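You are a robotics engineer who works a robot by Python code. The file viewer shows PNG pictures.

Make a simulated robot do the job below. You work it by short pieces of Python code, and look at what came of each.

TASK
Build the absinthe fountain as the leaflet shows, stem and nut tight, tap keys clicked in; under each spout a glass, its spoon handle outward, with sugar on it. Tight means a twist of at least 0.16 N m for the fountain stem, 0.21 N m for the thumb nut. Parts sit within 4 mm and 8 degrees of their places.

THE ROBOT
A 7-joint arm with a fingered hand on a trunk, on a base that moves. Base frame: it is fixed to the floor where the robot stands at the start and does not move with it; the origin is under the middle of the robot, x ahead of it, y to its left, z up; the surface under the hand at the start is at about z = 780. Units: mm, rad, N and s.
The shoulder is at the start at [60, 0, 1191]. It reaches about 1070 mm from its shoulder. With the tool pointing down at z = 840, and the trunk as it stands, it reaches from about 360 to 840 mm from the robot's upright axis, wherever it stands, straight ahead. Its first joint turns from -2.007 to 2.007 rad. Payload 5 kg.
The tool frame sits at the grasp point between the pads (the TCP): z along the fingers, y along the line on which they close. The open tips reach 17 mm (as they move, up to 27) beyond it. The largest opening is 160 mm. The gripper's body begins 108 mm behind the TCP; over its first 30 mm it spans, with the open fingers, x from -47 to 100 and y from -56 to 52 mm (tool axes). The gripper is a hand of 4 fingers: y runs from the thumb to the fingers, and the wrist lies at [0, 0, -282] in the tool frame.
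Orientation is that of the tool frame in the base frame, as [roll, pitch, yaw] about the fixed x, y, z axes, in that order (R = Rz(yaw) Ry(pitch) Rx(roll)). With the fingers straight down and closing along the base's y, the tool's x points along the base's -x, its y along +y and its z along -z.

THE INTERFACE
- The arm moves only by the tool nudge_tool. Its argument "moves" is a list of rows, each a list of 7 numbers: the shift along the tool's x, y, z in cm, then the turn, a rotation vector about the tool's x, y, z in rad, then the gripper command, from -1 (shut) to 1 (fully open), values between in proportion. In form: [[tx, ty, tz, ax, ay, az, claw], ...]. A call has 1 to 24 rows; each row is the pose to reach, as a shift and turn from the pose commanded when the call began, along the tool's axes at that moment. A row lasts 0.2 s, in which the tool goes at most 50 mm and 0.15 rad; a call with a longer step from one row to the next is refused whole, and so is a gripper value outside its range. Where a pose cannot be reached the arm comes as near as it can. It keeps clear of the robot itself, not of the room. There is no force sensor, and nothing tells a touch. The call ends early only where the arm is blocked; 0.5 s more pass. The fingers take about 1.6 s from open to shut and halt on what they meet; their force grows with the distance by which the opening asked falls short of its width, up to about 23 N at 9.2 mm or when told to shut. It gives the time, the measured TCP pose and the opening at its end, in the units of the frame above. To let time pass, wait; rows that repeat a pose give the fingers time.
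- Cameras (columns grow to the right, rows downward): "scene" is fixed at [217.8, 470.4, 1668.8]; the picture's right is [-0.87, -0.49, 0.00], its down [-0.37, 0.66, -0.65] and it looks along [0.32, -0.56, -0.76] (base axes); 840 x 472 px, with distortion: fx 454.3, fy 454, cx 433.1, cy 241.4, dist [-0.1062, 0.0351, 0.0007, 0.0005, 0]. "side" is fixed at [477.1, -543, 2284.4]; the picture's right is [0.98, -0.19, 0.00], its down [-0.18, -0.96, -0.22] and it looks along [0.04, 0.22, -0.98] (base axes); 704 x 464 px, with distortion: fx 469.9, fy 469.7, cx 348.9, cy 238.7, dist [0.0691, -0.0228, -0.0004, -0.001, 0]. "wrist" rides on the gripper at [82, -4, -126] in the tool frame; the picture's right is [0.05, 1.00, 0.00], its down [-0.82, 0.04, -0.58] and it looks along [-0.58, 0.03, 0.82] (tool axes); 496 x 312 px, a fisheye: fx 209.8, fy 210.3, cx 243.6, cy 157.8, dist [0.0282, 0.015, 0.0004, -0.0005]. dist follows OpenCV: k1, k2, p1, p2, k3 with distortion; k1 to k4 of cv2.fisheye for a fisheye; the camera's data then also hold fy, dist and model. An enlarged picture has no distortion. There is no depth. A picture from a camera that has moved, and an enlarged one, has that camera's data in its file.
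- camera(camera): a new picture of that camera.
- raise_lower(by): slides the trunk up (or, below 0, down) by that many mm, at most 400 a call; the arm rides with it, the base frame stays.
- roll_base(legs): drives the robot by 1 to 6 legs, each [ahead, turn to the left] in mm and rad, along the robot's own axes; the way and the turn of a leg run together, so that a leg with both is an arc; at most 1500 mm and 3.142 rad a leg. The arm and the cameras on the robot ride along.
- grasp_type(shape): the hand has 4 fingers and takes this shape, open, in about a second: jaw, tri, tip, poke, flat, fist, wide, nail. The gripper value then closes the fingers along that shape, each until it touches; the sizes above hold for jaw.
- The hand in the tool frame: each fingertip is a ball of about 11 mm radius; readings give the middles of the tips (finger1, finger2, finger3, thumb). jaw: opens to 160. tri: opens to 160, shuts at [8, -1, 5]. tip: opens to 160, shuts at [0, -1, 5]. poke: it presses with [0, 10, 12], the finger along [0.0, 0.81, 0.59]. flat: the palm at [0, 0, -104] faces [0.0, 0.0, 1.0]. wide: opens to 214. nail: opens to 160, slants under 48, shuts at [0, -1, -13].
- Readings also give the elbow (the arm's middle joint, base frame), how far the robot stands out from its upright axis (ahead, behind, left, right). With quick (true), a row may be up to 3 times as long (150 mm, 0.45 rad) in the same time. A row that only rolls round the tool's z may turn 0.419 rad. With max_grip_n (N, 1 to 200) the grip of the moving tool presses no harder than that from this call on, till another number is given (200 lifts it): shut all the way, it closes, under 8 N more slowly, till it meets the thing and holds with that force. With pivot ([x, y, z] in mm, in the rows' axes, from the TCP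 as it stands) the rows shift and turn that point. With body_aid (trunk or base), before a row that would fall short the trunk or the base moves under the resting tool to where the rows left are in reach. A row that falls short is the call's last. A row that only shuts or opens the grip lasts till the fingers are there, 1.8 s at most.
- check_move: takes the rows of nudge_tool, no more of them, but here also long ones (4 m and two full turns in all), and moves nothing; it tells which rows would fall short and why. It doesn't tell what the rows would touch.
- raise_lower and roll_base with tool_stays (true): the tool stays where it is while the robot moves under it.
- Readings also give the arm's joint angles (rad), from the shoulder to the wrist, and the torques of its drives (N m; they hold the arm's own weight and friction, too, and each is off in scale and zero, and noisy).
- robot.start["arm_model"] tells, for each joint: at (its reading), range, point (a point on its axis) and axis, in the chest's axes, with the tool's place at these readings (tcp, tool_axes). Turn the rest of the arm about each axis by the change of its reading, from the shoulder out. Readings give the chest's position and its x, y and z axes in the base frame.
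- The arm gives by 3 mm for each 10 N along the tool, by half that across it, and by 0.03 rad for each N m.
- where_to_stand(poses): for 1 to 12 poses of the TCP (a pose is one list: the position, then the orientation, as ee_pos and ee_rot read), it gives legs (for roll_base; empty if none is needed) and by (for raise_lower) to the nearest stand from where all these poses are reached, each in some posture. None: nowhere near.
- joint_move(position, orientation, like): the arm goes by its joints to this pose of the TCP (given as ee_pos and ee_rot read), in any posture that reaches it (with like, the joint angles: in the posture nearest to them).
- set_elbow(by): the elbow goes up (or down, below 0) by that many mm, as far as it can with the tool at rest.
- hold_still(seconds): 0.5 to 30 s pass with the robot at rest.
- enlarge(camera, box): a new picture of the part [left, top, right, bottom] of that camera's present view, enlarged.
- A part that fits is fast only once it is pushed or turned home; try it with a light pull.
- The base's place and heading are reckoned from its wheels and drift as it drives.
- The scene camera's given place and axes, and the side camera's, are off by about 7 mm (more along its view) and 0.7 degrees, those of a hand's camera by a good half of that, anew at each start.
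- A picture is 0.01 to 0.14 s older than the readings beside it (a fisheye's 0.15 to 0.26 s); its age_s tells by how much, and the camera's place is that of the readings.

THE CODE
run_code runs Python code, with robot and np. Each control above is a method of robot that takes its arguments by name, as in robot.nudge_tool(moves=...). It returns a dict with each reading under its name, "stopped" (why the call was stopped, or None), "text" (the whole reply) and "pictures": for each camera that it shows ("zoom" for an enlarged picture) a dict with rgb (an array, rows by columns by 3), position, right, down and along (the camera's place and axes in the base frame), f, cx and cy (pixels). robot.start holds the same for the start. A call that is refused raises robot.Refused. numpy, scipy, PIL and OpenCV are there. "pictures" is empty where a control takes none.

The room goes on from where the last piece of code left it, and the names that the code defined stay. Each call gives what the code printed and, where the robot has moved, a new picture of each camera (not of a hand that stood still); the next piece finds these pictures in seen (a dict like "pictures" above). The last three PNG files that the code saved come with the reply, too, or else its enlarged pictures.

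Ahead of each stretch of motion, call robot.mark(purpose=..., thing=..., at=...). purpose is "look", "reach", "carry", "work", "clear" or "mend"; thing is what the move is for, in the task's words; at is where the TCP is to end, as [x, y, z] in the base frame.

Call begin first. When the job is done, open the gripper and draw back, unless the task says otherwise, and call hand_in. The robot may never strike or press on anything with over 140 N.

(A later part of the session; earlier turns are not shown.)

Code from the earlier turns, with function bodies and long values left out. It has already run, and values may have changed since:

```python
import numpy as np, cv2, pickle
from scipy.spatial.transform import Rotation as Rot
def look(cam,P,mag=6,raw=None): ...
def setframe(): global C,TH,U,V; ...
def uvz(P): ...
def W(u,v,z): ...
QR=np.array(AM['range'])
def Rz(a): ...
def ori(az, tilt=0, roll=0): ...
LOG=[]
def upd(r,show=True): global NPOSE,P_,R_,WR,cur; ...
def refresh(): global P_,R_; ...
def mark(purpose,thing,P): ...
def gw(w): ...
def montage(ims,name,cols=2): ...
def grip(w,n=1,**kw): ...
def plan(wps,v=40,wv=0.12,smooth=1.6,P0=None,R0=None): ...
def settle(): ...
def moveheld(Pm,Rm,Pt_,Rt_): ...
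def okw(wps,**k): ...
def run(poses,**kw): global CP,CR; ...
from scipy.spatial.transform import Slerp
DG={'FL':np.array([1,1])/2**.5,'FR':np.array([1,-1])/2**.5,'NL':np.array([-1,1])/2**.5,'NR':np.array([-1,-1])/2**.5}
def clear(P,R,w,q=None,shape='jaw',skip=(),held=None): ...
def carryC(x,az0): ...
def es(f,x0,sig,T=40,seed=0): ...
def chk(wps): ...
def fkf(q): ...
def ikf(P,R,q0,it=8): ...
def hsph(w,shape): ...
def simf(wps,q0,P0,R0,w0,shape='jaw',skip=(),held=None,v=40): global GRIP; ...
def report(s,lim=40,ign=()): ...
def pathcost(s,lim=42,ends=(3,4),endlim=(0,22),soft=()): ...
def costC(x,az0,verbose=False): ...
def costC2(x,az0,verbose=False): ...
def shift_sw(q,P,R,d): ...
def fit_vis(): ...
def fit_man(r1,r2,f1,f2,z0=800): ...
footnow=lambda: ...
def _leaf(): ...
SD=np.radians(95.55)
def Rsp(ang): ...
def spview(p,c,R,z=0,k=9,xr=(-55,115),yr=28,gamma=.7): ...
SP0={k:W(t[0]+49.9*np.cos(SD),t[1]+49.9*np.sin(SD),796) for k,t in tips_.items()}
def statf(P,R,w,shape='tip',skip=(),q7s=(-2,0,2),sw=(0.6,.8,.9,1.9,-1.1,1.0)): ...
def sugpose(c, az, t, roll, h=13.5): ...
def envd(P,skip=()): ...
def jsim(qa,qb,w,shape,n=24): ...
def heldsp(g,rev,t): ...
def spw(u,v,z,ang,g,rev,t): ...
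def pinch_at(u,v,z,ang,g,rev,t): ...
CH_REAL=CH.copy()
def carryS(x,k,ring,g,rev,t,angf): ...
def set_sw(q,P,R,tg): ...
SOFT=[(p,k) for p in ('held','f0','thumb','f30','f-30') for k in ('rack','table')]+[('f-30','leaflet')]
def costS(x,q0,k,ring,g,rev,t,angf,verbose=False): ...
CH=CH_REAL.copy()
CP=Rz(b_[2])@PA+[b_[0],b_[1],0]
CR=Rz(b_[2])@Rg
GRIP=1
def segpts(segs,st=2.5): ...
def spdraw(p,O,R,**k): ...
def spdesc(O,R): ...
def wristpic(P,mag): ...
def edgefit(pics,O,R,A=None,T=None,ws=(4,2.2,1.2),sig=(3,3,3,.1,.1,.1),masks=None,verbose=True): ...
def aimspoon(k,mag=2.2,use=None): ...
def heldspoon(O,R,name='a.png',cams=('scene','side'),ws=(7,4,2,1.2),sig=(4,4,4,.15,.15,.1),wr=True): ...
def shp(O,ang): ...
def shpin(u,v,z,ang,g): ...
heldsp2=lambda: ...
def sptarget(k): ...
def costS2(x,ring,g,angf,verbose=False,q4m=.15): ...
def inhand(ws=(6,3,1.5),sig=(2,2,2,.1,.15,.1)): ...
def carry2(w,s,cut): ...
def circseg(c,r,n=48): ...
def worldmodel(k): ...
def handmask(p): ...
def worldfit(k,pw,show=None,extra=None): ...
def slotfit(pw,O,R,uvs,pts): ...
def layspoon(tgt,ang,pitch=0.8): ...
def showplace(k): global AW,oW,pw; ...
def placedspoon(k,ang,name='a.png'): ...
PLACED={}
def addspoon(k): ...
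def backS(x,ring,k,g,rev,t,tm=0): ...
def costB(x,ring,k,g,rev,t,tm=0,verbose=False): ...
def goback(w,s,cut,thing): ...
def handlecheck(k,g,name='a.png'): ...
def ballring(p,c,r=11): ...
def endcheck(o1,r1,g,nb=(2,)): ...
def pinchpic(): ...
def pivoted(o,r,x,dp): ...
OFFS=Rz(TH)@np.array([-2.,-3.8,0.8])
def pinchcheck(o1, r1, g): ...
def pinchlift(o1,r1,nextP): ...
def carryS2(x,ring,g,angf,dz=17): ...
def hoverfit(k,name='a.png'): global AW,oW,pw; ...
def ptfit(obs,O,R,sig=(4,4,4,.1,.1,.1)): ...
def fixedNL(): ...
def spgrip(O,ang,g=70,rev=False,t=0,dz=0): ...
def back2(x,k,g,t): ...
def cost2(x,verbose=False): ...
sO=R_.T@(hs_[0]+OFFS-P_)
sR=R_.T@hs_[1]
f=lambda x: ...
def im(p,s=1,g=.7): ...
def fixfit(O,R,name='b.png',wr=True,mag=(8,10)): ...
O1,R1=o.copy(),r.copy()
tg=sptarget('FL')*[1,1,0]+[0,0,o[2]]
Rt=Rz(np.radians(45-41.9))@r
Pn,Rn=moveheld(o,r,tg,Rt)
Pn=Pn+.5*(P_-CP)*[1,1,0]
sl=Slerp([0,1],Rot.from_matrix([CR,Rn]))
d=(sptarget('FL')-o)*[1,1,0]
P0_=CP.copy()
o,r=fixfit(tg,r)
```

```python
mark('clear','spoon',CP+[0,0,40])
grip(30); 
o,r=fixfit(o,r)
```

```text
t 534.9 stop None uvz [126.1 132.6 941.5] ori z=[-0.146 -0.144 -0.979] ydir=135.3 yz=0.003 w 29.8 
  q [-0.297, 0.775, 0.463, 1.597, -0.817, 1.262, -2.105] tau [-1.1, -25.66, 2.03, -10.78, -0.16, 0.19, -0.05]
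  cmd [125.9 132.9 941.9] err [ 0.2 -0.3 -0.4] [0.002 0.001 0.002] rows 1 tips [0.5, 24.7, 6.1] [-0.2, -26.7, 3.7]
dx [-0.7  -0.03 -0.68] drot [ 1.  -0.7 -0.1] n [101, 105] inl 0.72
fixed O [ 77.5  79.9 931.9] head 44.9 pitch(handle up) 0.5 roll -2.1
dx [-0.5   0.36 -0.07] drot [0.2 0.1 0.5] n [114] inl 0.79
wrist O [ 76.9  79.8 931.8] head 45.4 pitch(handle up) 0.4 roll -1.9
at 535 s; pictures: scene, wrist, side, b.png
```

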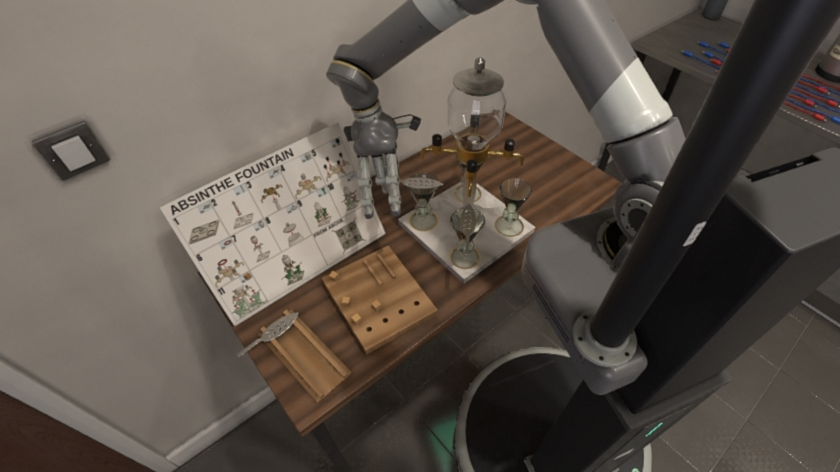

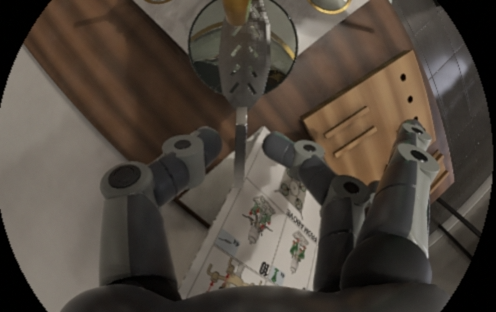

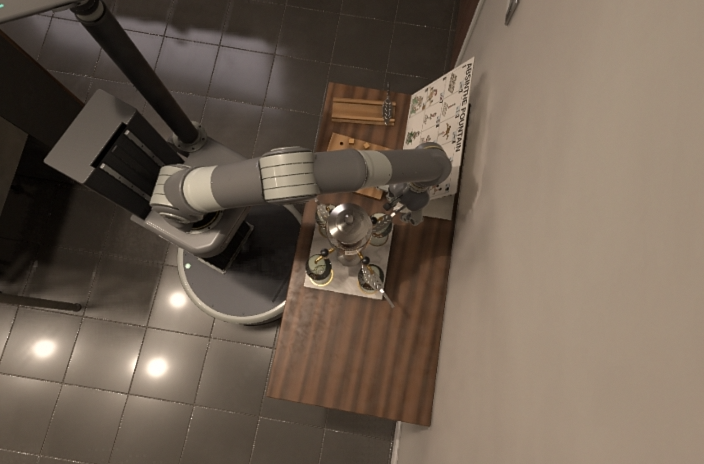

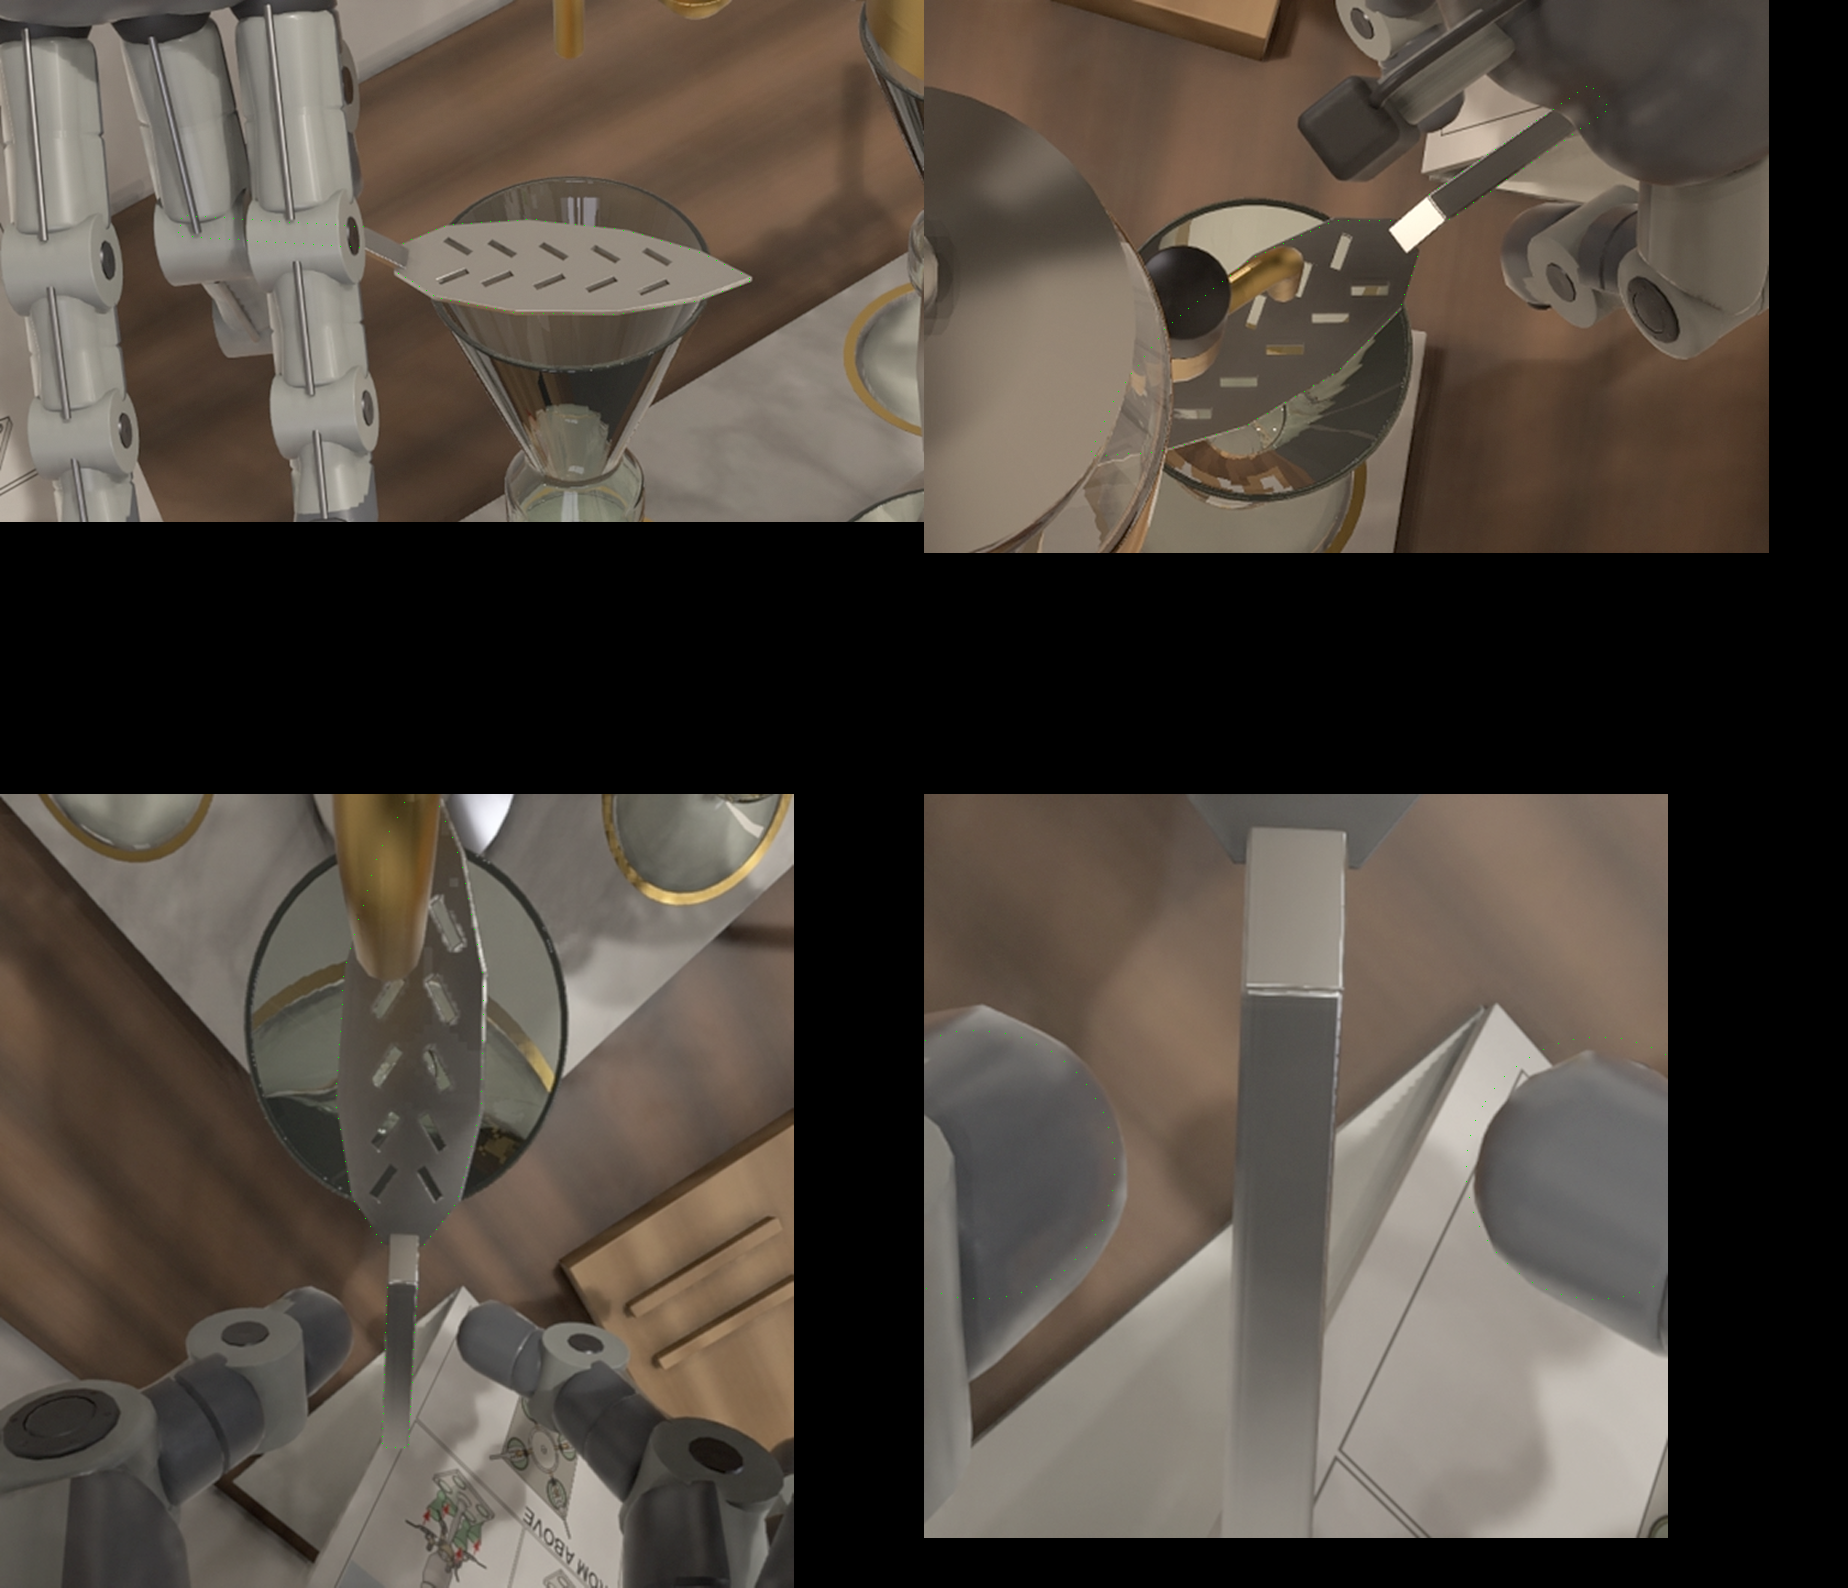

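```python
PLACED['FL']=(o.copy(),r.copy()); addspoon('FL'); LEFT=[4]
print('S2 handle in tool',(sO+sR@[66,0,6.2]).round(1))
for L in LOG:
    if L['time_s']>440 and L['width']<14:
        f=np.array(L['fingertips']); print(L['time_s'],'w',L['width'],'f2',f[1],'th',f[3],'d %.1f'%(f[1][1]-f[3][1]),'idle',f[0][1:],'z %.1f'%L['ee_pos'][2])
```

```text
S2 handle in tool [-0.6 -0.4  4.9]
442.6 w 4.9 f2 [ 0.2 10.9  6.4] th [ -0.1 -13.6   2.7] d 24.5 idle [101.4   3.2] z 1201.8
446.0 w 5.4 f2 [ 0.2 10.9  6.4] th [ -0.1 -13.6   2.7] d 24.5 idle [101.4   3.2] z 960.2
446.5 w 5.4 f2 [ 0.2 10.9  6.4] th [ -0.1 -13.6   2.7] d 24.5 idle [101.4   3.2] z 960.5
448.0 w 5.4 f2 [ 0.2 10.9  6.4] th [ -0.1 -13.6   2.7] d 24.5 idle [101.4   3.2] z 942.6
448.5 w 5.4 f2 [ 0.2 10.9  6.4] th [ -0.1 -13.6   2.7] d 24.5 idle [101.4   3.2] z 942.4
459.5 w 1.3 f2 [0.3 5.9 4.1] th [-0.1 -9.4  2.4] d 15.3 idle [106.6  -1. ] z 806.2
461.1 w 1.2 f2 [0.3 5.9 4.1] th [-0.2 -9.3  2.1] d 15.2 idle [94.9  4.4] z 837.8
461.6 w 0.7 f2 [0.3 5.9 4.1] th [-0.2 -9.3  2.1] d 15.2 idle [94.9  4.4] z 837.7
466.0 w 4.2 f2 [ 0.3 11.1  6.5] th [  0.3 -15.6   3.8] d 26.7 idle [120.6 -11. ] z 802.3
466.5 w 3.9 f2 [ 0.3 11.1  6.5] th [  0.3 -15.6   3.8] d 26.7 idle [106.6  -1.2] z 802.2
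468.8 w 0.0 f2 [-0.7  6.6  5.4] th [  1.  -10.8   3.8] d 17.4 idle [114.3  -6.1] z 811.3
478.3 w 4.8 f2 [-0.3 12.1  6. ] th [  0.2 -15.5   3.3] d 27.6 idle [112.7  -4.6] z 801.1
480.2 w 0.0 f2 [0.2 7.4 6.2] th [  0.9 -10.2   4.2] d 17.6 idle [112.8  -5.8] z 828.3
480.8 w 0.0 f2 [0.2 7.4 6.2] th [  0.9 -10.2   4.2] d 17.6 idle [100.5   0.9] z 828.3
488.9 w 6.8 f2 [1.  9.3 4.9] th [ -0.1 -15.5   2.5] d 24.8 idle [111.2  -3.2] z 798.3
490.3 w 6.5 f2 [-0.2 10.8  6.1] th [ -0.1 -15.5   2.5] d 26.3 idle [107.9  -1.1] z 813.6
492.4 w 6.5 f2 [-0.2 10.8  6.1] th [ -0.1 -15.5   2.5] d 26.3 idle [107.9  -1.1] z 809.8
497.7 w 9.7 f2 [ 0.  10.2  3.9] th [  1.1 -14.5   2.2] d 24.7 idle [103.2  -0.1] z 807.3
499.5 w 9.6 f2 [ 0.  10.2  3.9] th [  0.5 -15.4   3.6] d 25.6 idle [93.2  4.3] z 836.8
500.0 w 9.6 f2 [ 0.  10.2  3.9] th [  0.5 -15.4   3.6] d 25.6 idle [93.2  4.3] z 836.6
504.2 w 9.3 f2 [ 0.  10.2  3.9] th [  0.1 -13.3   1.6] d 23.5 idle [93.2  4.3] z 957.8
504.7 w 9.3 f2 [ 0.  10.2  3.9] th [  0.1 -13.3   1.6] d 23.5 idle [93.2  4.3] z 957.8
506.2 w 9.4 f2 [ 0.  10.2  3.9] th [  0.1 -13.3   1.6] d 23.5 idle [93.2  4.3] z 942.7
506.7 w 9.4 f2 [ 0.  10.2  3.9] th [  0.1 -13.3   1.6] d 23.5 idle [93.2  4.3] z 942.6
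517.1 w 8.8 f2 [0.3 9.5 3.7] th [  0.1 -15.    3.1] d 24.5 idle [109.   -1.5] z 807.5
518.9 w 8.8 f2 [0.3 9.5 3.7] th [  0.1 -15.    3.1] d 24.5 idle [95.   3.9] z 836.8
519.4 w 8.8 f2 [0.3 9.5 3.7] th [  0.1 -15.    3.1] d 24.5 idle [95.   3.9] z 836.9
522.3 w 8.8 f2 [0.3 9.5 3.7] th [  0.1 -15.    3.1] d 24.5 idle [95.   3.9] z 963.7
524.6 w 3.3 f2 [-0.1  7.   5.1] th [ -0.3 -13.2   3.9] d 20.2 idle [110.9  -5. ] z 955.7
525.1 w 0.2 f2 [-0.9  7.   5.9] th [  0.3 -11.4   3.8] d 18.4 idle [122.  -11.8] z 955.8
530.3 w 10.8 f2 [0.6 9.8 3.8] th [ -0.6 -15.    1.9] d 24.8 idle [107.4  -0.5] z 941.4
531.8 w 10.3 f2 [0.6 9.8 3.8] th [  0.1 -16.1   2.7] d 25.9 idle [95.6  5.2] z 941.4
532.3 w 10.3 f2 [0.6 9.8 3.8] th [  0.1 -16.1   2.7] d 25.9 idle [94.1  4.9] z 941.4
532.9 w 10.3 f2 [0.6 9.8 3.8] th [  0.1 -16.1   2.7] d 25.9 idle [94.1  4.9] z 941.4
533.4 w 10.3 f2 [0.6 9.8 3.8] th [  0.1 -16.1   2.7] d 25.9 idle [94.1  4.9] z 941.5
at 535 s; pictures: none, as the robot has not moved
```

```python
o4,r4=edgefit([look('scene',SP0[4]+Rsp(SD)[:,0]*28,7),look('side',SP0[4]+Rsp(SD)[:,0]*28,9)],SP0[4],Rsp(SD),ws=(3,2,1.2),sig=(3,3,2,.02,.02,.03))
print(spdesc(o4,r4),'| SP0',uvz(SP0[4]).round(1))
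for g in (66,70):
  for t in (0,3,5,8):
    Pg,Rg=spgrip(SP0[4]+OFFS,95.55,g,1,t,dz=-1.6)
    q,e,_=ikf(Pg,Rg,[-1.0,1.2,.5,1.0,-1.0,1.3,-2.17],30); print(g,t,uvz(Pg).round(0),q.round(2),'e %.1f'%e,{k:round(v) for k,v in clear(Pg,Rg,26,q,'tip').items() if v<35})
```

```text
dx [-1.3  -0.39 -0.97] drot [-1.6  0.1 -0.3] n [121, 120] inl 0.95
O [ 44.3 517.2 795. ] head 95.2 pitch(handle up) -0.1 roll -1.6 | SP0 [ 43.8 518.5 796. ]
66 0 [ 34. 580. 806.] [-1.01  1.32  0.57  0.92 -0.99  1.24 -2.39] e 0.2 {('thumb', 'table'): 5, ('f30', 'table'): 23, ('f0', 'table'): 4, ('f-30', 'table'): 23, ('thumb', 'rack'): -17, ('f30', 'rack'): -3, ('f0', 'rack'): -22, ('f-30', 'rack'): -3}
66 3 [ 34. 580. 806.] [-1.05  1.35  0.54  0.84 -1.01  1.33 -2.43] e 0.2 {('thumb', 'table'): 5, ('f30', 'table'): 24, ('f0', 'table'): 4, ('f-30', 'table'): 21, ('thumb', 'rack'): -17, ('f30', 'rack'): -2, ('f0', 'rack'): -22, ('f-30', 'rack'): -5}
66 5 [ 34. 581. 806.] [-1.08  1.37  0.52  0.77 -1.03  1.4  -2.47] e 0.3 {('thumb', 'table'): 5, ('f30', 'table'): 25, ('f0', 'table'): 4, ('f-30', 'table'): 20, ('thumb', 'rack'): -17, ('f30', 'rack'): -1, ('f0', 'rack'): -22, ('f-30', 'rack'): -6}
66 8 [ 34. 581. 806.] [-1.14  1.42  0.49  0.66 -1.05  1.51 -2.53] e 0.0 {('thumb', 'table'): 5, ('f30', 'table'): 27, ('f0', 'table'): 4, ('f-30', 'table'): 19, ('thumb', 'rack'): -17, ('f30', 'rack'): 1, ('f0', 'rack'): -22, ('f-30', 'rack'): -7}
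70 0 [ 34. 584. 806.] [-1.02  1.33  0.57  0.9  -0.99  1.25 -2.4 ] e 0.2 {('thumb', 'table'): 5, ('f30', 'table'): 23, ('f0', 'table'): 4, ('f-30', 'table'): 23, ('thumb', 'rack'): -18, ('f30', 'rack'): -3, ('f0', 'rack'): -22, ('f-30', 'rack'): -3}
70 3 [ 33. 584. 806.] [-1.06  1.36  0.54  0.81 -1.01  1.34 -2.44] e 0.2 {('thumb', 'table'): 5, ('f30', 'table'): 24, ('f0', 'table'): 4, ('f-30', 'table'): 21, ('thumb', 'rack'): -18, ('f30', 'rack'): -2, ('f0', 'rack'): -22, ('f-30', 'rack'): -5}
70 5 [ 33. 585. 806.] [-1.1   1.38  0.52  0.75 -1.03  1.41 -2.48] e 0.4 {('thumb', 'table'): 5, ('f30', 'table'): 25, ('f0', 'table'): 4, ('f-30', 'table'): 20, ('thumb', 'rack'): -18, ('f30', 'rack'): -1, ('f0', 'rack'): -22, ('f-30', 'rack'): -6}
70 8 [ 33. 585. 806.] [-1.15  1.43  0.49  0.62 -1.05  1.52 -2.55] e 0.0 {('thumb', 'table'): 5, ('f30', 'table'): 27, ('f0', 'table'): 4, ('f-30', 'table'): 19, ('thumb', 'rack'): -18, ('f30', 'rack'): 1, ('f0', 'rack'): -22, ('f-30', 'rack'): -7}
at 535 s; pictures: 1519_zoom.png, 1520_zoom.png
```

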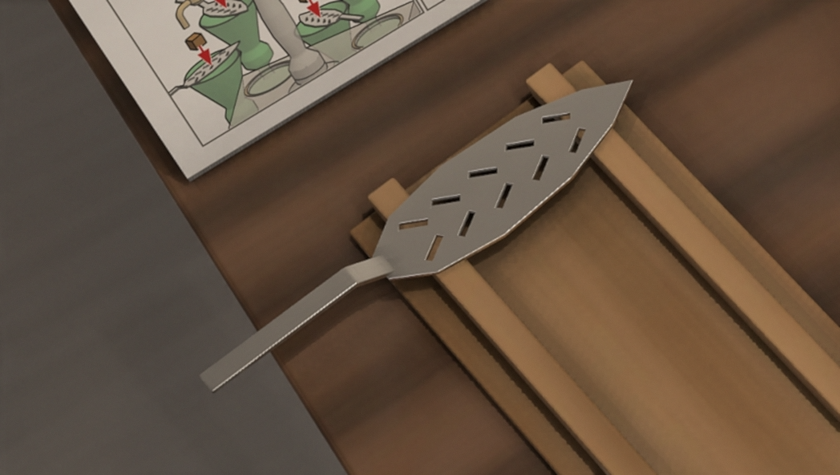

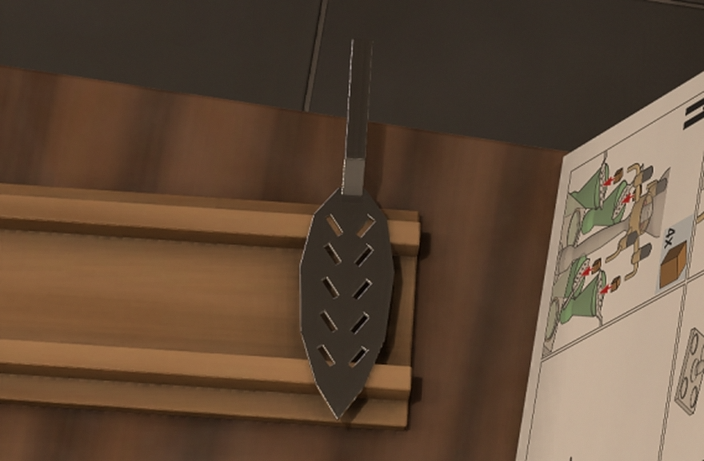

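```python
SP0[4]=(SP0[4]+o4)/2*[1,1,0]+[0,0,795.2]
OFF2=OFFS+Rz(TH)@[3,0,0]
def back3(x,g=68,t=5):
    d=Rz(TH)@np.r_[DG['FL'],0]; Pg,Rg=spgrip(SP0[4]+OFF2,95.4,g,1,t,dz=-1.0)
    w=[(CP+[0,0,36]+d*5,CR,30,14)]
    for i in range(len(x)//5):
        u,v,z,a,tt=x[5*i:5*i+5]; w.append((W(u,v,z),ori(a+180,tt,180),30))
    return w+[(Pg+[0,0,34],Rg,28),(Pg,Rg,26,10)]
def cost3(x,verbose=False):
    s=simf(back3(x),cur['joint angles'],CP,CR,30,shape='tip')
    if verbose: report(s,45,ign=SOFT)
    return pathcost(s,lim=42,ends=(4,6),endlim=(-50,-50),soft=SOFT),s
x=es(lambda x:cost3(x)[0],[100,220,995,55,9, 40,480,900,85,5],[20,25,15,8,3]*2,T=35)
c,s=cost3(x,True); w=back3(x); ps=plan(w,40,.135,2.2,CP,CR)
for i,(P,R,g) in enumerate(ps):
    m=(s['row']==i); M=s['M'][:,m]; j,k=np.unravel_index(M.argmin(),M.shape)
    print(i,uvz(P).round(0),'min %.0f'%M.min(),s['lab'][m][k],s['names'][j],s['qs'][i+1].round(2))
print(okw(w))
```

```text
evals 855 cost 23.1 [ 108.  189. 1015.   54.   12.   84.  419.  912.   88.   11.]
rows 21 err 0.4 marg 0.52 q [-1.07  1.39  0.57  0.74 -1.09  1.42 -2.47] sw 33 dqmax 0.12 [(5, 0, 'thumb/spoonFL'), (14, 0, 'f0/spoonFL'), (20, 0, 'cam/tapFL'), (26, 0, 'thumb/FL'), (28, 0, 'f0/FL'), (41, 0, 'cam/stem'), (42, 20, 'thumb/leaflet')]
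0 [126. 133. 944.] min 5 thumb spoonFL [-0.3   0.77  0.46  1.6  -0.82  1.27 -2.1 ]
1 [127. 134. 954.] min 9 thumb spoonFL [-0.3   0.76  0.47  1.59 -0.82  1.29 -2.12]
2 [128. 136. 968.] min 17 thumb spoonFL [-0.3   0.74  0.47  1.58 -0.81  1.32 -2.14]
3 [125. 147. 984.] min 24 thumb spoonFL [-0.31  0.72  0.48  1.57 -0.82  1.36 -2.16]
4 [ 114.  176. 1004.] min 42 thumb spoonFL [-0.35  0.69  0.51  1.57 -0.84  1.4  -2.2 ]
5 [ 106.  210. 1005.] min 57 thumb spoonFL [-0.41  0.7   0.53  1.56 -0.86  1.41 -2.23]
6 [102. 246. 989.] min 77 thumb leaflet [-0.47  0.74  0.54  1.53 -0.89  1.4  -2.23]
7 [ 99. 282. 973.] min 71 thumb leaflet [-0.53  0.8   0.55  1.49 -0.93  1.39 -2.25]
8 [ 95. 318. 957.] min 66 thumb leaflet [-0.6   0.85  0.55  1.44 -0.96  1.39 -2.28]
9 [ 91. 354. 941.] min 61 thumb leaflet [-0.66  0.91  0.56  1.38 -0.99  1.4  -2.31]
10 [ 87. 390. 925.] min 56 thumb leaflet [-0.73  0.97  0.56  1.3  -1.03  1.41 -2.36]
11 [ 82. 426. 909.] min 54 thumb leaflet [-0.79  1.03  0.56  1.23 -1.05  1.42 -2.4 ]
12 [ 72. 461. 894.] min 55 thumb leaflet [-0.85  1.09  0.56  1.15 -1.06  1.42 -2.4 ]
13 [ 62. 496. 878.] min 50 f0 rack [-0.91  1.15  0.57  1.07 -1.07  1.42 -2.41]
14 [ 52. 531. 862.] min 35 f0 rack [-0.97  1.22  0.57  0.97 -1.07  1.43 -2.43]
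15 [ 42. 565. 847.] min 19 f0 rack [-1.03  1.29  0.58  0.85 -1.08  1.44 -2.46]
16 [ 37. 581. 834.] min 7 f0 rack [-1.06  1.34  0.58  0.78 -1.08  1.45 -2.48]
17 [ 37. 582. 824.] min -4 f0 rack [-1.07  1.36  0.57  0.77 -1.08  1.44 -2.48]
18 [ 37. 582. 815.] min -13 f0 rack [-1.07  1.38  0.57  0.75 -1.08  1.43 -2.47]
19 [ 37. 582. 807.] min -21 f0 rack [-1.07  1.39  0.57  0.74 -1.09  1.43 -2.47]
20 [ 37. 582. 806.] min -22 f0 rack [-1.07  1.39  0.57  0.74 -1.09  1.42 -2.47]
(True, 'every row is in reach')
at 535 s; pictures: scene, wrist, side
```

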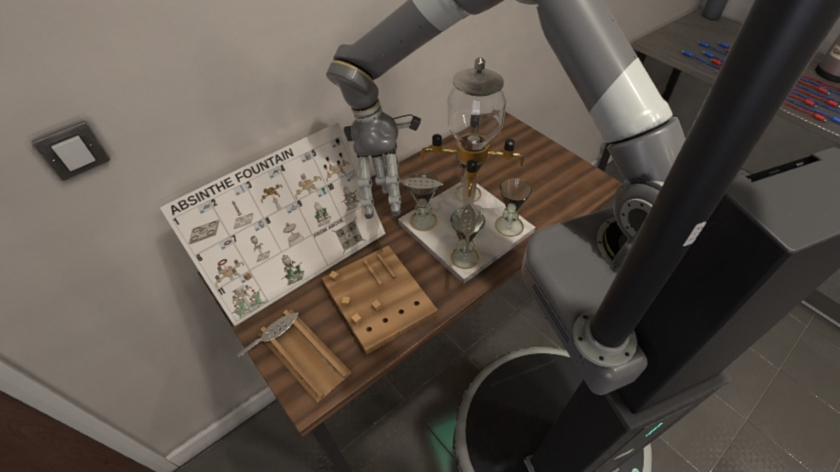

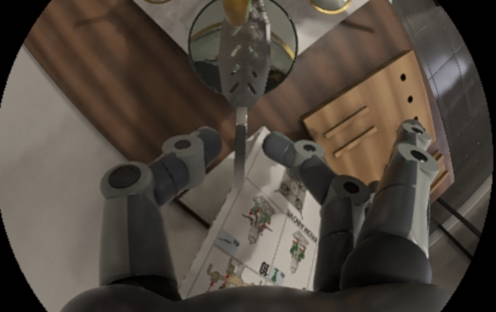

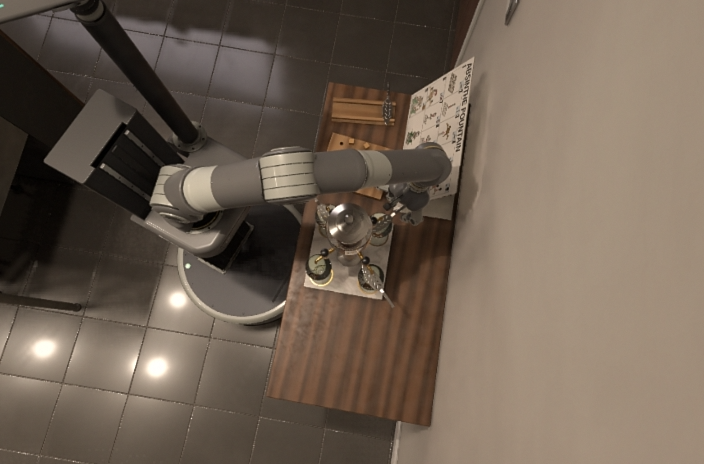

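```python
XB=x.copy()
Pg,Rg=w[-1][0],w[-1][1]; q_pick=s['q'].copy()
print(CH,CH_REAL)
# expected held pose
o_e,r_e=SP0[4]+OFF2,Rsp(np.radians(95.4)); o_e,r_e=pivoted(o_e,r_e,68,3.5) if False else (o_e,r_e)
piv=o_e+r_e@[68,0,6.2]; dR=Rot.from_rotvec(-np.radians(3.5)*r_e[:,1]).as_matrix(); o_e,r_e=piv+dR@(o_e-piv),dR@r_e
print(spdesc(o_e,r_e)); sO=Rg.T@(o_e-Pg); sR=Rg.T@r_e; G_=68
def carryNR(x,P0,R0):
    return [(*shpin(*x[4*i:4*i+4],G_),None,38) for i in range(len(x)//4)]+[(*shp(sptarget('NR')+[0,0,17],-135),None,16)]
def costNR(x,q0,P0,R0,verbose=False):
    s=simf(carryNR(x,P0,R0),q0,P0,R0,8,shape='tip',held=heldsp2())
    if verbose: report(s,45,ign=SOFT)
    s2=dict(s); q=s['qs']; mm=np.minimum(q-QR[:,0],QR[:,1]-q); mm[:,3]+=.1; s2['marg']=mm.min(1)
    j=s['names'].index('NR'); m=(s['lab']=='held')&(s['row']<s['n']-3); ex=2*max(0,27-s['M'][j][m].min())
    return pathcost(s2,lim=40,ends=(1,4),endlim=(0,12),soft=[('held','NR')])+ex+50*max(0,.25-q[:,1].min())+40*max(0,.3-abs(q[:,5]).min()),s
UP=180
q30,_,_=ikf(Pg+[0,0,30],Rg,q_pick)
CH[2]=CH_REAL[2]+UP
P0=Pg+[0,0,30+UP]
x0=np.array([130,200,1060,50, 200,0,1100,0, 130,-170,1060,-50, -60,-210,985,-110, -130,-135,968,-135.])
c,s=costNR(x0,q30,P0,Rg,True); print(c)
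print(s['qs'][::3].round(2))
CH[2]=CH_REAL[2]; print(CH,CH_REAL)
```

```text
[  94.883  -81.881 1190.7  ] [  94.883  -81.881 1190.7  ]
O [ 45.  514.5 791.9] head 95.4 pitch(handle up) 3.5 roll -0.0
rows 38 err 0.2 marg 0.08 q [ 0.52  0.76  0.28  2.48  0.47 -0.13 -0.27] sw 12 dqmax 0.14 [(-5, 22, 'held/tapFR'), (3, 13, 'held/tapFL'), (12, 19, 'held/stem'), (16, 37, 'held/NR'), (18, 37, 'cam/tapNR'), (25, 17, 'wrist/wall'), (25, 37, 'f0/NR'), (25, 37, 'thumb/NR'), (27, 34, 'held/tapNR'), (28, 37, 'cam/stem')]
129.28389440228054
[[-1.07  1.34  0.58  0.78 -1.08  1.46 -2.48]
 [-0.91  1.21  0.58  1.06 -1.05  1.34 -2.29]
 [-0.7   1.06  0.57  1.34 -0.99  1.23 -2.11]
 [-0.51  0.96  0.55  1.5  -0.93  1.17 -2.01]
 [-0.34  0.89  0.51  1.56 -0.87  1.16 -1.96]
 [-0.2   0.87  0.46  1.5  -0.77  1.2  -1.84]
 [-0.09  0.88  0.39  1.4  -0.68  1.27 -1.71]
 [ 0.04  0.84  0.33  1.5  -0.56  1.15 -1.47]
 [ 0.16  0.82  0.26  1.58 -0.43  1.04 -1.25]
 [ 0.25  0.75  0.2   1.81 -0.26  0.81 -0.96]
 [ 0.33  0.71  0.14  2.03 -0.06  0.56 -0.72]
 [ 0.43  0.69  0.14  2.25  0.18  0.28 -0.52]
 [ 0.52  0.72  0.27  2.49  0.45 -0.08 -0.29]]
[  94.883  -81.881 1190.7  ] [  94.883  -81.881 1190.7  ]
at 535 s; pictures: none, as the robot has not moved
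```

```python
UP=188
CH[2]=CH_REAL[2]+UP
P0=Pg+[0,0,30+UP]
x0=np.array([140,200,1090,50, 195,0,1120,0, 140,-190,1060,-50, -60,-230,975,-112, -120,-145,964,-133.])
try:
    x=es(lambda x:costNR(x,q30,P0,Rg)[0],x0,[18,22,18,8]*4+[6,8,4,3],T=55)
    c,s=costNR(x,q30,P0,Rg,True); XN=x.copy()
    ps=plan(carryNR(x,P0,Rg),40,.135,2.2,P0,Rg)
    for i,(P,R,g) in enumerate(ps):
        m=(s['row']==i); M=s['M'][:,m]; j,k=np.unravel_index(M.argmin(),M.shape)
        print(i,uvz(P).round(0),'min %.0f'%M.min(),s['lab'][m][k],s['names'][j],s['qs'][i+1].round(2))
finally: CH[2]=CH_REAL[2]
```

```text
evals 783 cost 64.6 [ 146.  261. 1138.   25.  197.  -39. 1139.  -30.  161. -192. 1127.  -43. -102. -228.  960. -108. -130. -135.  963. -127.]
rows 36 err 0.1 marg 0.10 q [ 0.53  0.79  0.29  2.47  0.49 -0.15 -0.29] sw 13 dqmax 0.12 [(16, 35, 'held/NR'), (18, 35, 'cam/tapNR'), (25, 35, 'f0/NR'), (25, 35, 'thumb/NR'), (28, 35, 'cam/stem'), (31, 17, 'wrist/wall'), (31, 18, 'f-30/wall'), (31, 19, 'held/stem'), (36, 32, 'held/tapNR'), (41, 24, 'held/tapFR')]
0 [  39.  578. 1025.] min 151 thumb leaflet [-1.05  1.33  0.58  0.8  -1.08  1.45 -2.46]
1 [  47.  552. 1035.] min 148 thumb leaflet [-0.99  1.27  0.58  0.9  -1.06  1.42 -2.36]
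2 [  59.  518. 1048.] min 144 thumb leaflet [-0.92  1.21  0.58  1.01 -1.03  1.39 -2.24]
3 [  70.  485. 1061.] min 141 thumb leaflet [-0.85  1.15  0.57  1.1  -1.01  1.37 -2.14]
4 [  82.  451. 1074.] min 140 thumb leaflet [-0.79  1.09  0.57  1.17 -0.98  1.36 -2.05]
5 [  93.  417. 1087.] min 140 thumb leaflet [-0.73  1.05  0.56  1.23 -0.94  1.35 -1.97]
6 [ 105.  384. 1101.] min 135 wrist wall [-0.66  1.    0.56  1.28 -0.91  1.34 -1.9 ]
7 [ 116.  350. 1114.] min 119 wrist wall [-0.61  0.96  0.54  1.31 -0.88  1.35 -1.84]
8 [ 127.  316. 1127.] min 104 wrist wall [-0.55  0.92  0.53  1.34 -0.85  1.35 -1.78]
9 [ 139.  283. 1139.] min 88 wrist wall [-0.49  0.89  0.52  1.36 -0.81  1.36 -1.73]
10 [ 148.  247. 1147.] min 76 wrist wall [-0.44  0.86  0.5   1.38 -0.78  1.36 -1.68]
11 [ 155.  210. 1147.] min 68 wrist wall [-0.37  0.84  0.49  1.42 -0.75  1.33 -1.63]
12 [ 161.  173. 1148.] min 60 wrist wall [-0.31  0.82  0.47  1.44 -0.71  1.31 -1.58]
13 [ 168.  136. 1148.] min 53 wrist wall [-0.26  0.81  0.45  1.46 -0.68  1.3  -1.54]
14 [ 174.   98. 1148.] min 47 wrist wall [-0.2   0.8   0.42  1.46 -0.65  1.29 -1.5 ]
15 [ 181.   61. 1148.] min 41 wrist wall [-0.15  0.8   0.4   1.46 -0.62  1.28 -1.46]
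16 [ 187.   24. 1148.] min 36 held stem [-0.1   0.8   0.38  1.44 -0.6   1.28 -1.43]
17 [ 194.  -14. 1148.] min 31 wrist wall [-0.06  0.81  0.35  1.42 -0.57  1.29 -1.4 ]
18 [ 195.  -51. 1147.] min 31 f-30 wall [-0.01  0.81  0.33  1.41 -0.55  1.29 -1.38]
19 [ 187.  -87. 1145.] min 31 held stem [ 0.04  0.81  0.31  1.42 -0.54  1.27 -1.38]
20 [ 178. -124. 1142.] min 37 f-30 wall [ 0.1   0.8   0.3   1.43 -0.52  1.26 -1.39]
21 [ 169. -161. 1139.] min 42 f-30 wall [ 0.15  0.81  0.28  1.43 -0.51  1.25 -1.4 ]
22 [ 155. -189. 1131.] min 51 f-30 wall [ 0.2   0.8   0.26  1.46 -0.48  1.22 -1.38]
23 [ 126. -197. 1113.] min 52 held tapFR [ 0.23  0.77  0.25  1.57 -0.42  1.11 -1.27]
24 [  94. -201. 1093.] min 41 held tapFR [ 0.26  0.74  0.23  1.69 -0.35  0.99 -1.15]
25 [  63. -206. 1074.] min 44 held tapFR [ 0.29  0.72  0.21  1.8  -0.29  0.87 -1.05]
26 [  31. -210. 1054.] min 55 held tapFR [ 0.33  0.71  0.18  1.89 -0.22  0.75 -0.95]
27 [   0. -215. 1034.] min 45 held tapNR [ 0.36  0.71  0.16  1.98 -0.15  0.64 -0.87]
28 [ -31. -219. 1014.] min 44 held tapNR [ 0.4   0.72  0.15  2.06 -0.08  0.52 -0.8 ]
29 [ -63. -224.  994.] min 40 held tapNR [ 0.45  0.74  0.14  2.13 -0.    0.41 -0.74]
30 [ -92. -225.  976.] min 34 held NR [ 0.51  0.76  0.14  2.2   0.08  0.3  -0.69]
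31 [-109. -201.  971.] min 28 held NR [ 0.52  0.75  0.15  2.29  0.17  0.18 -0.6 ]
32 [-120. -165.  971.] min 29 held NR [ 0.51  0.74  0.2   2.39  0.29  0.06 -0.49]
33 [-127. -137.  968.] min 26 held NR [ 0.51  0.75  0.25  2.46  0.4  -0.06 -0.37]
34 [-126. -128.  959.] min 17 held NR [ 0.52  0.79  0.28  2.47  0.47 -0.14 -0.3 ]
35 [-125. -127.  958.] min 16 held NR [ 0.53  0.79  0.29  2.47  0.49 -0.15 -0.29]
at 535 s; pictures: none, as the robot has not moved
```

```python
w=back3(XB); c,s=cost3(XB)
ok,t=okw(w); assert ok,t
ps=plan(w,40,.135,2.2,CP,CR); mark('reach','spoon',w[-1][0]); run(ps,alpha=.4); settle()
OFFS_=OFFS.copy()
h=pinchcheck(SP0[4],Rsp(np.radians(95.4)),68)
```

```text
t 539.6 stop None uvz [ 36.8 581.4 806.3] ori z=[ 0.006 -0.083 -0.997] ydir=-174.8 yz=0.002 w 25.4 
  q [-1.073, 1.379, 0.55, 0.764, -1.052, 1.405, -2.47] tau [-1.55, -35.23, 2.66, -10.43, -0.09, -0.01, -0.03]
  cmd [ 37.1 582.  805.7] err [-0.3 -0.6  0.6] [ 0.004  0.002 -0.003] rows 21 tips [0.4, 23.0, 6.3] [0.0, -25.4, 3.8]
handle mid in tool [-0.7  1.1  4.1] tips [0.4, 23.0, 6.3] [0.0, -25.4, 3.8]
at 540 s; pictures: scene, wrist, side, a.png
```

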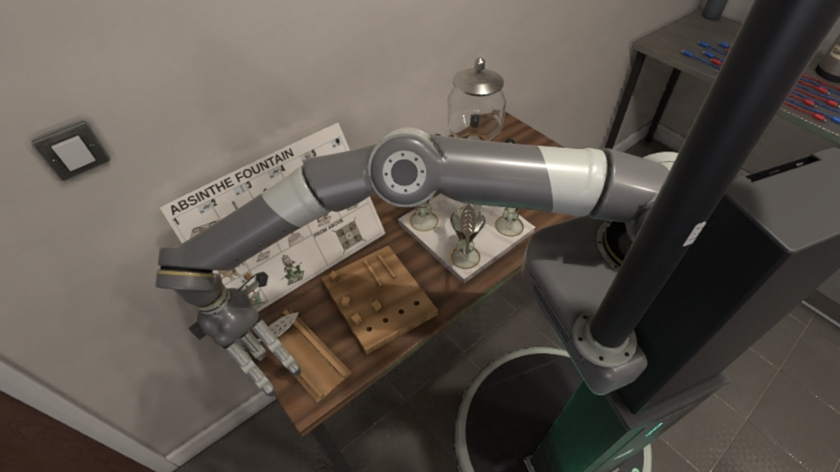

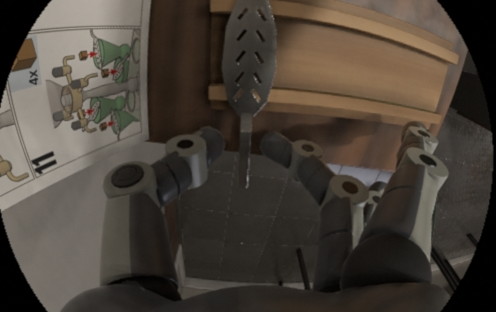

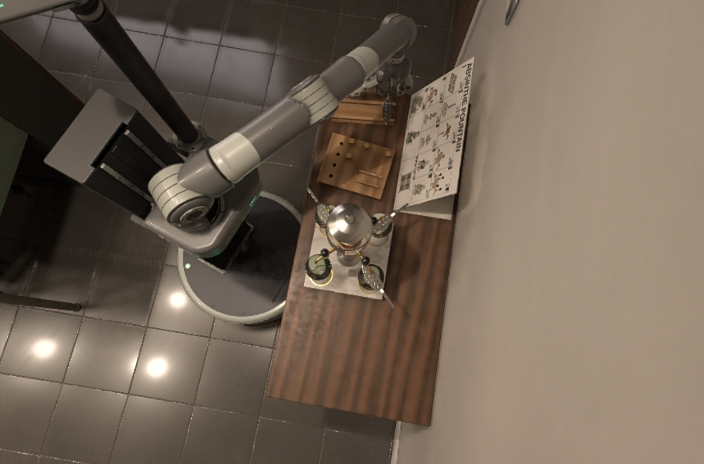

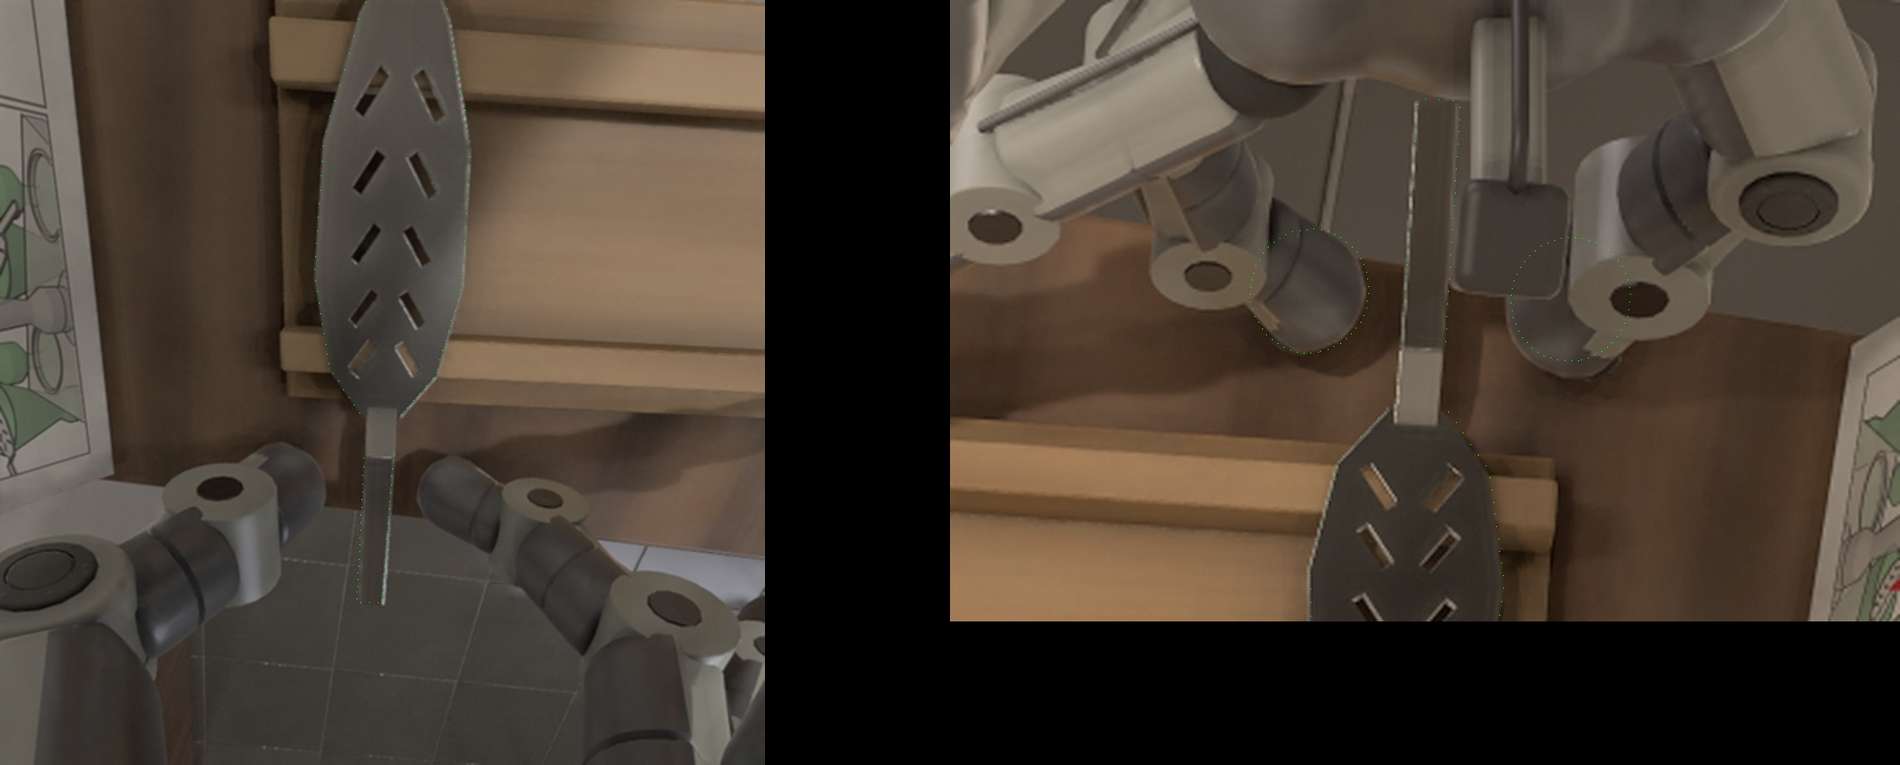

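```python
Pn=CP+R_@[0,2.6,0]+[0,0,-1.4]+.3*(P_-CP)
run([(Pn+(Pn-CP)*.15,CR,gw(22)),(Pn,CR,gw(18))],alpha=0); settle()
h=pinchcheck(SP0[4],Rsp(np.radians(95.4)),68)
```

```text
t 541.4 stop None uvz [ 35.4 581.5 805.6] ori z=[ 0.006 -0.083 -0.997] ydir=-174.8 yz=0.002 w 16.0 
  q [-1.073, 1.377, 0.55, 0.77, -1.051, 1.4, -2.463] tau [-2.2, -35.23, 2.52, -11.17, -0.21, 0.02, -0.03]
  cmd [ 34.4 581.4 804.7] err [1.  0.1 0.9] [ 0.003  0.001 -0.002] rows 2 tips [-0.1, 16.7, 6.1] [0.3, -20.3, 4.6]
handle mid in tool [-0.3 -2.   3.4] tips [0.4, 18.4, 5.3] [0.0, -20.8, 4.3]
at 542 s; pictures: scene, wrist, side, a.png
```

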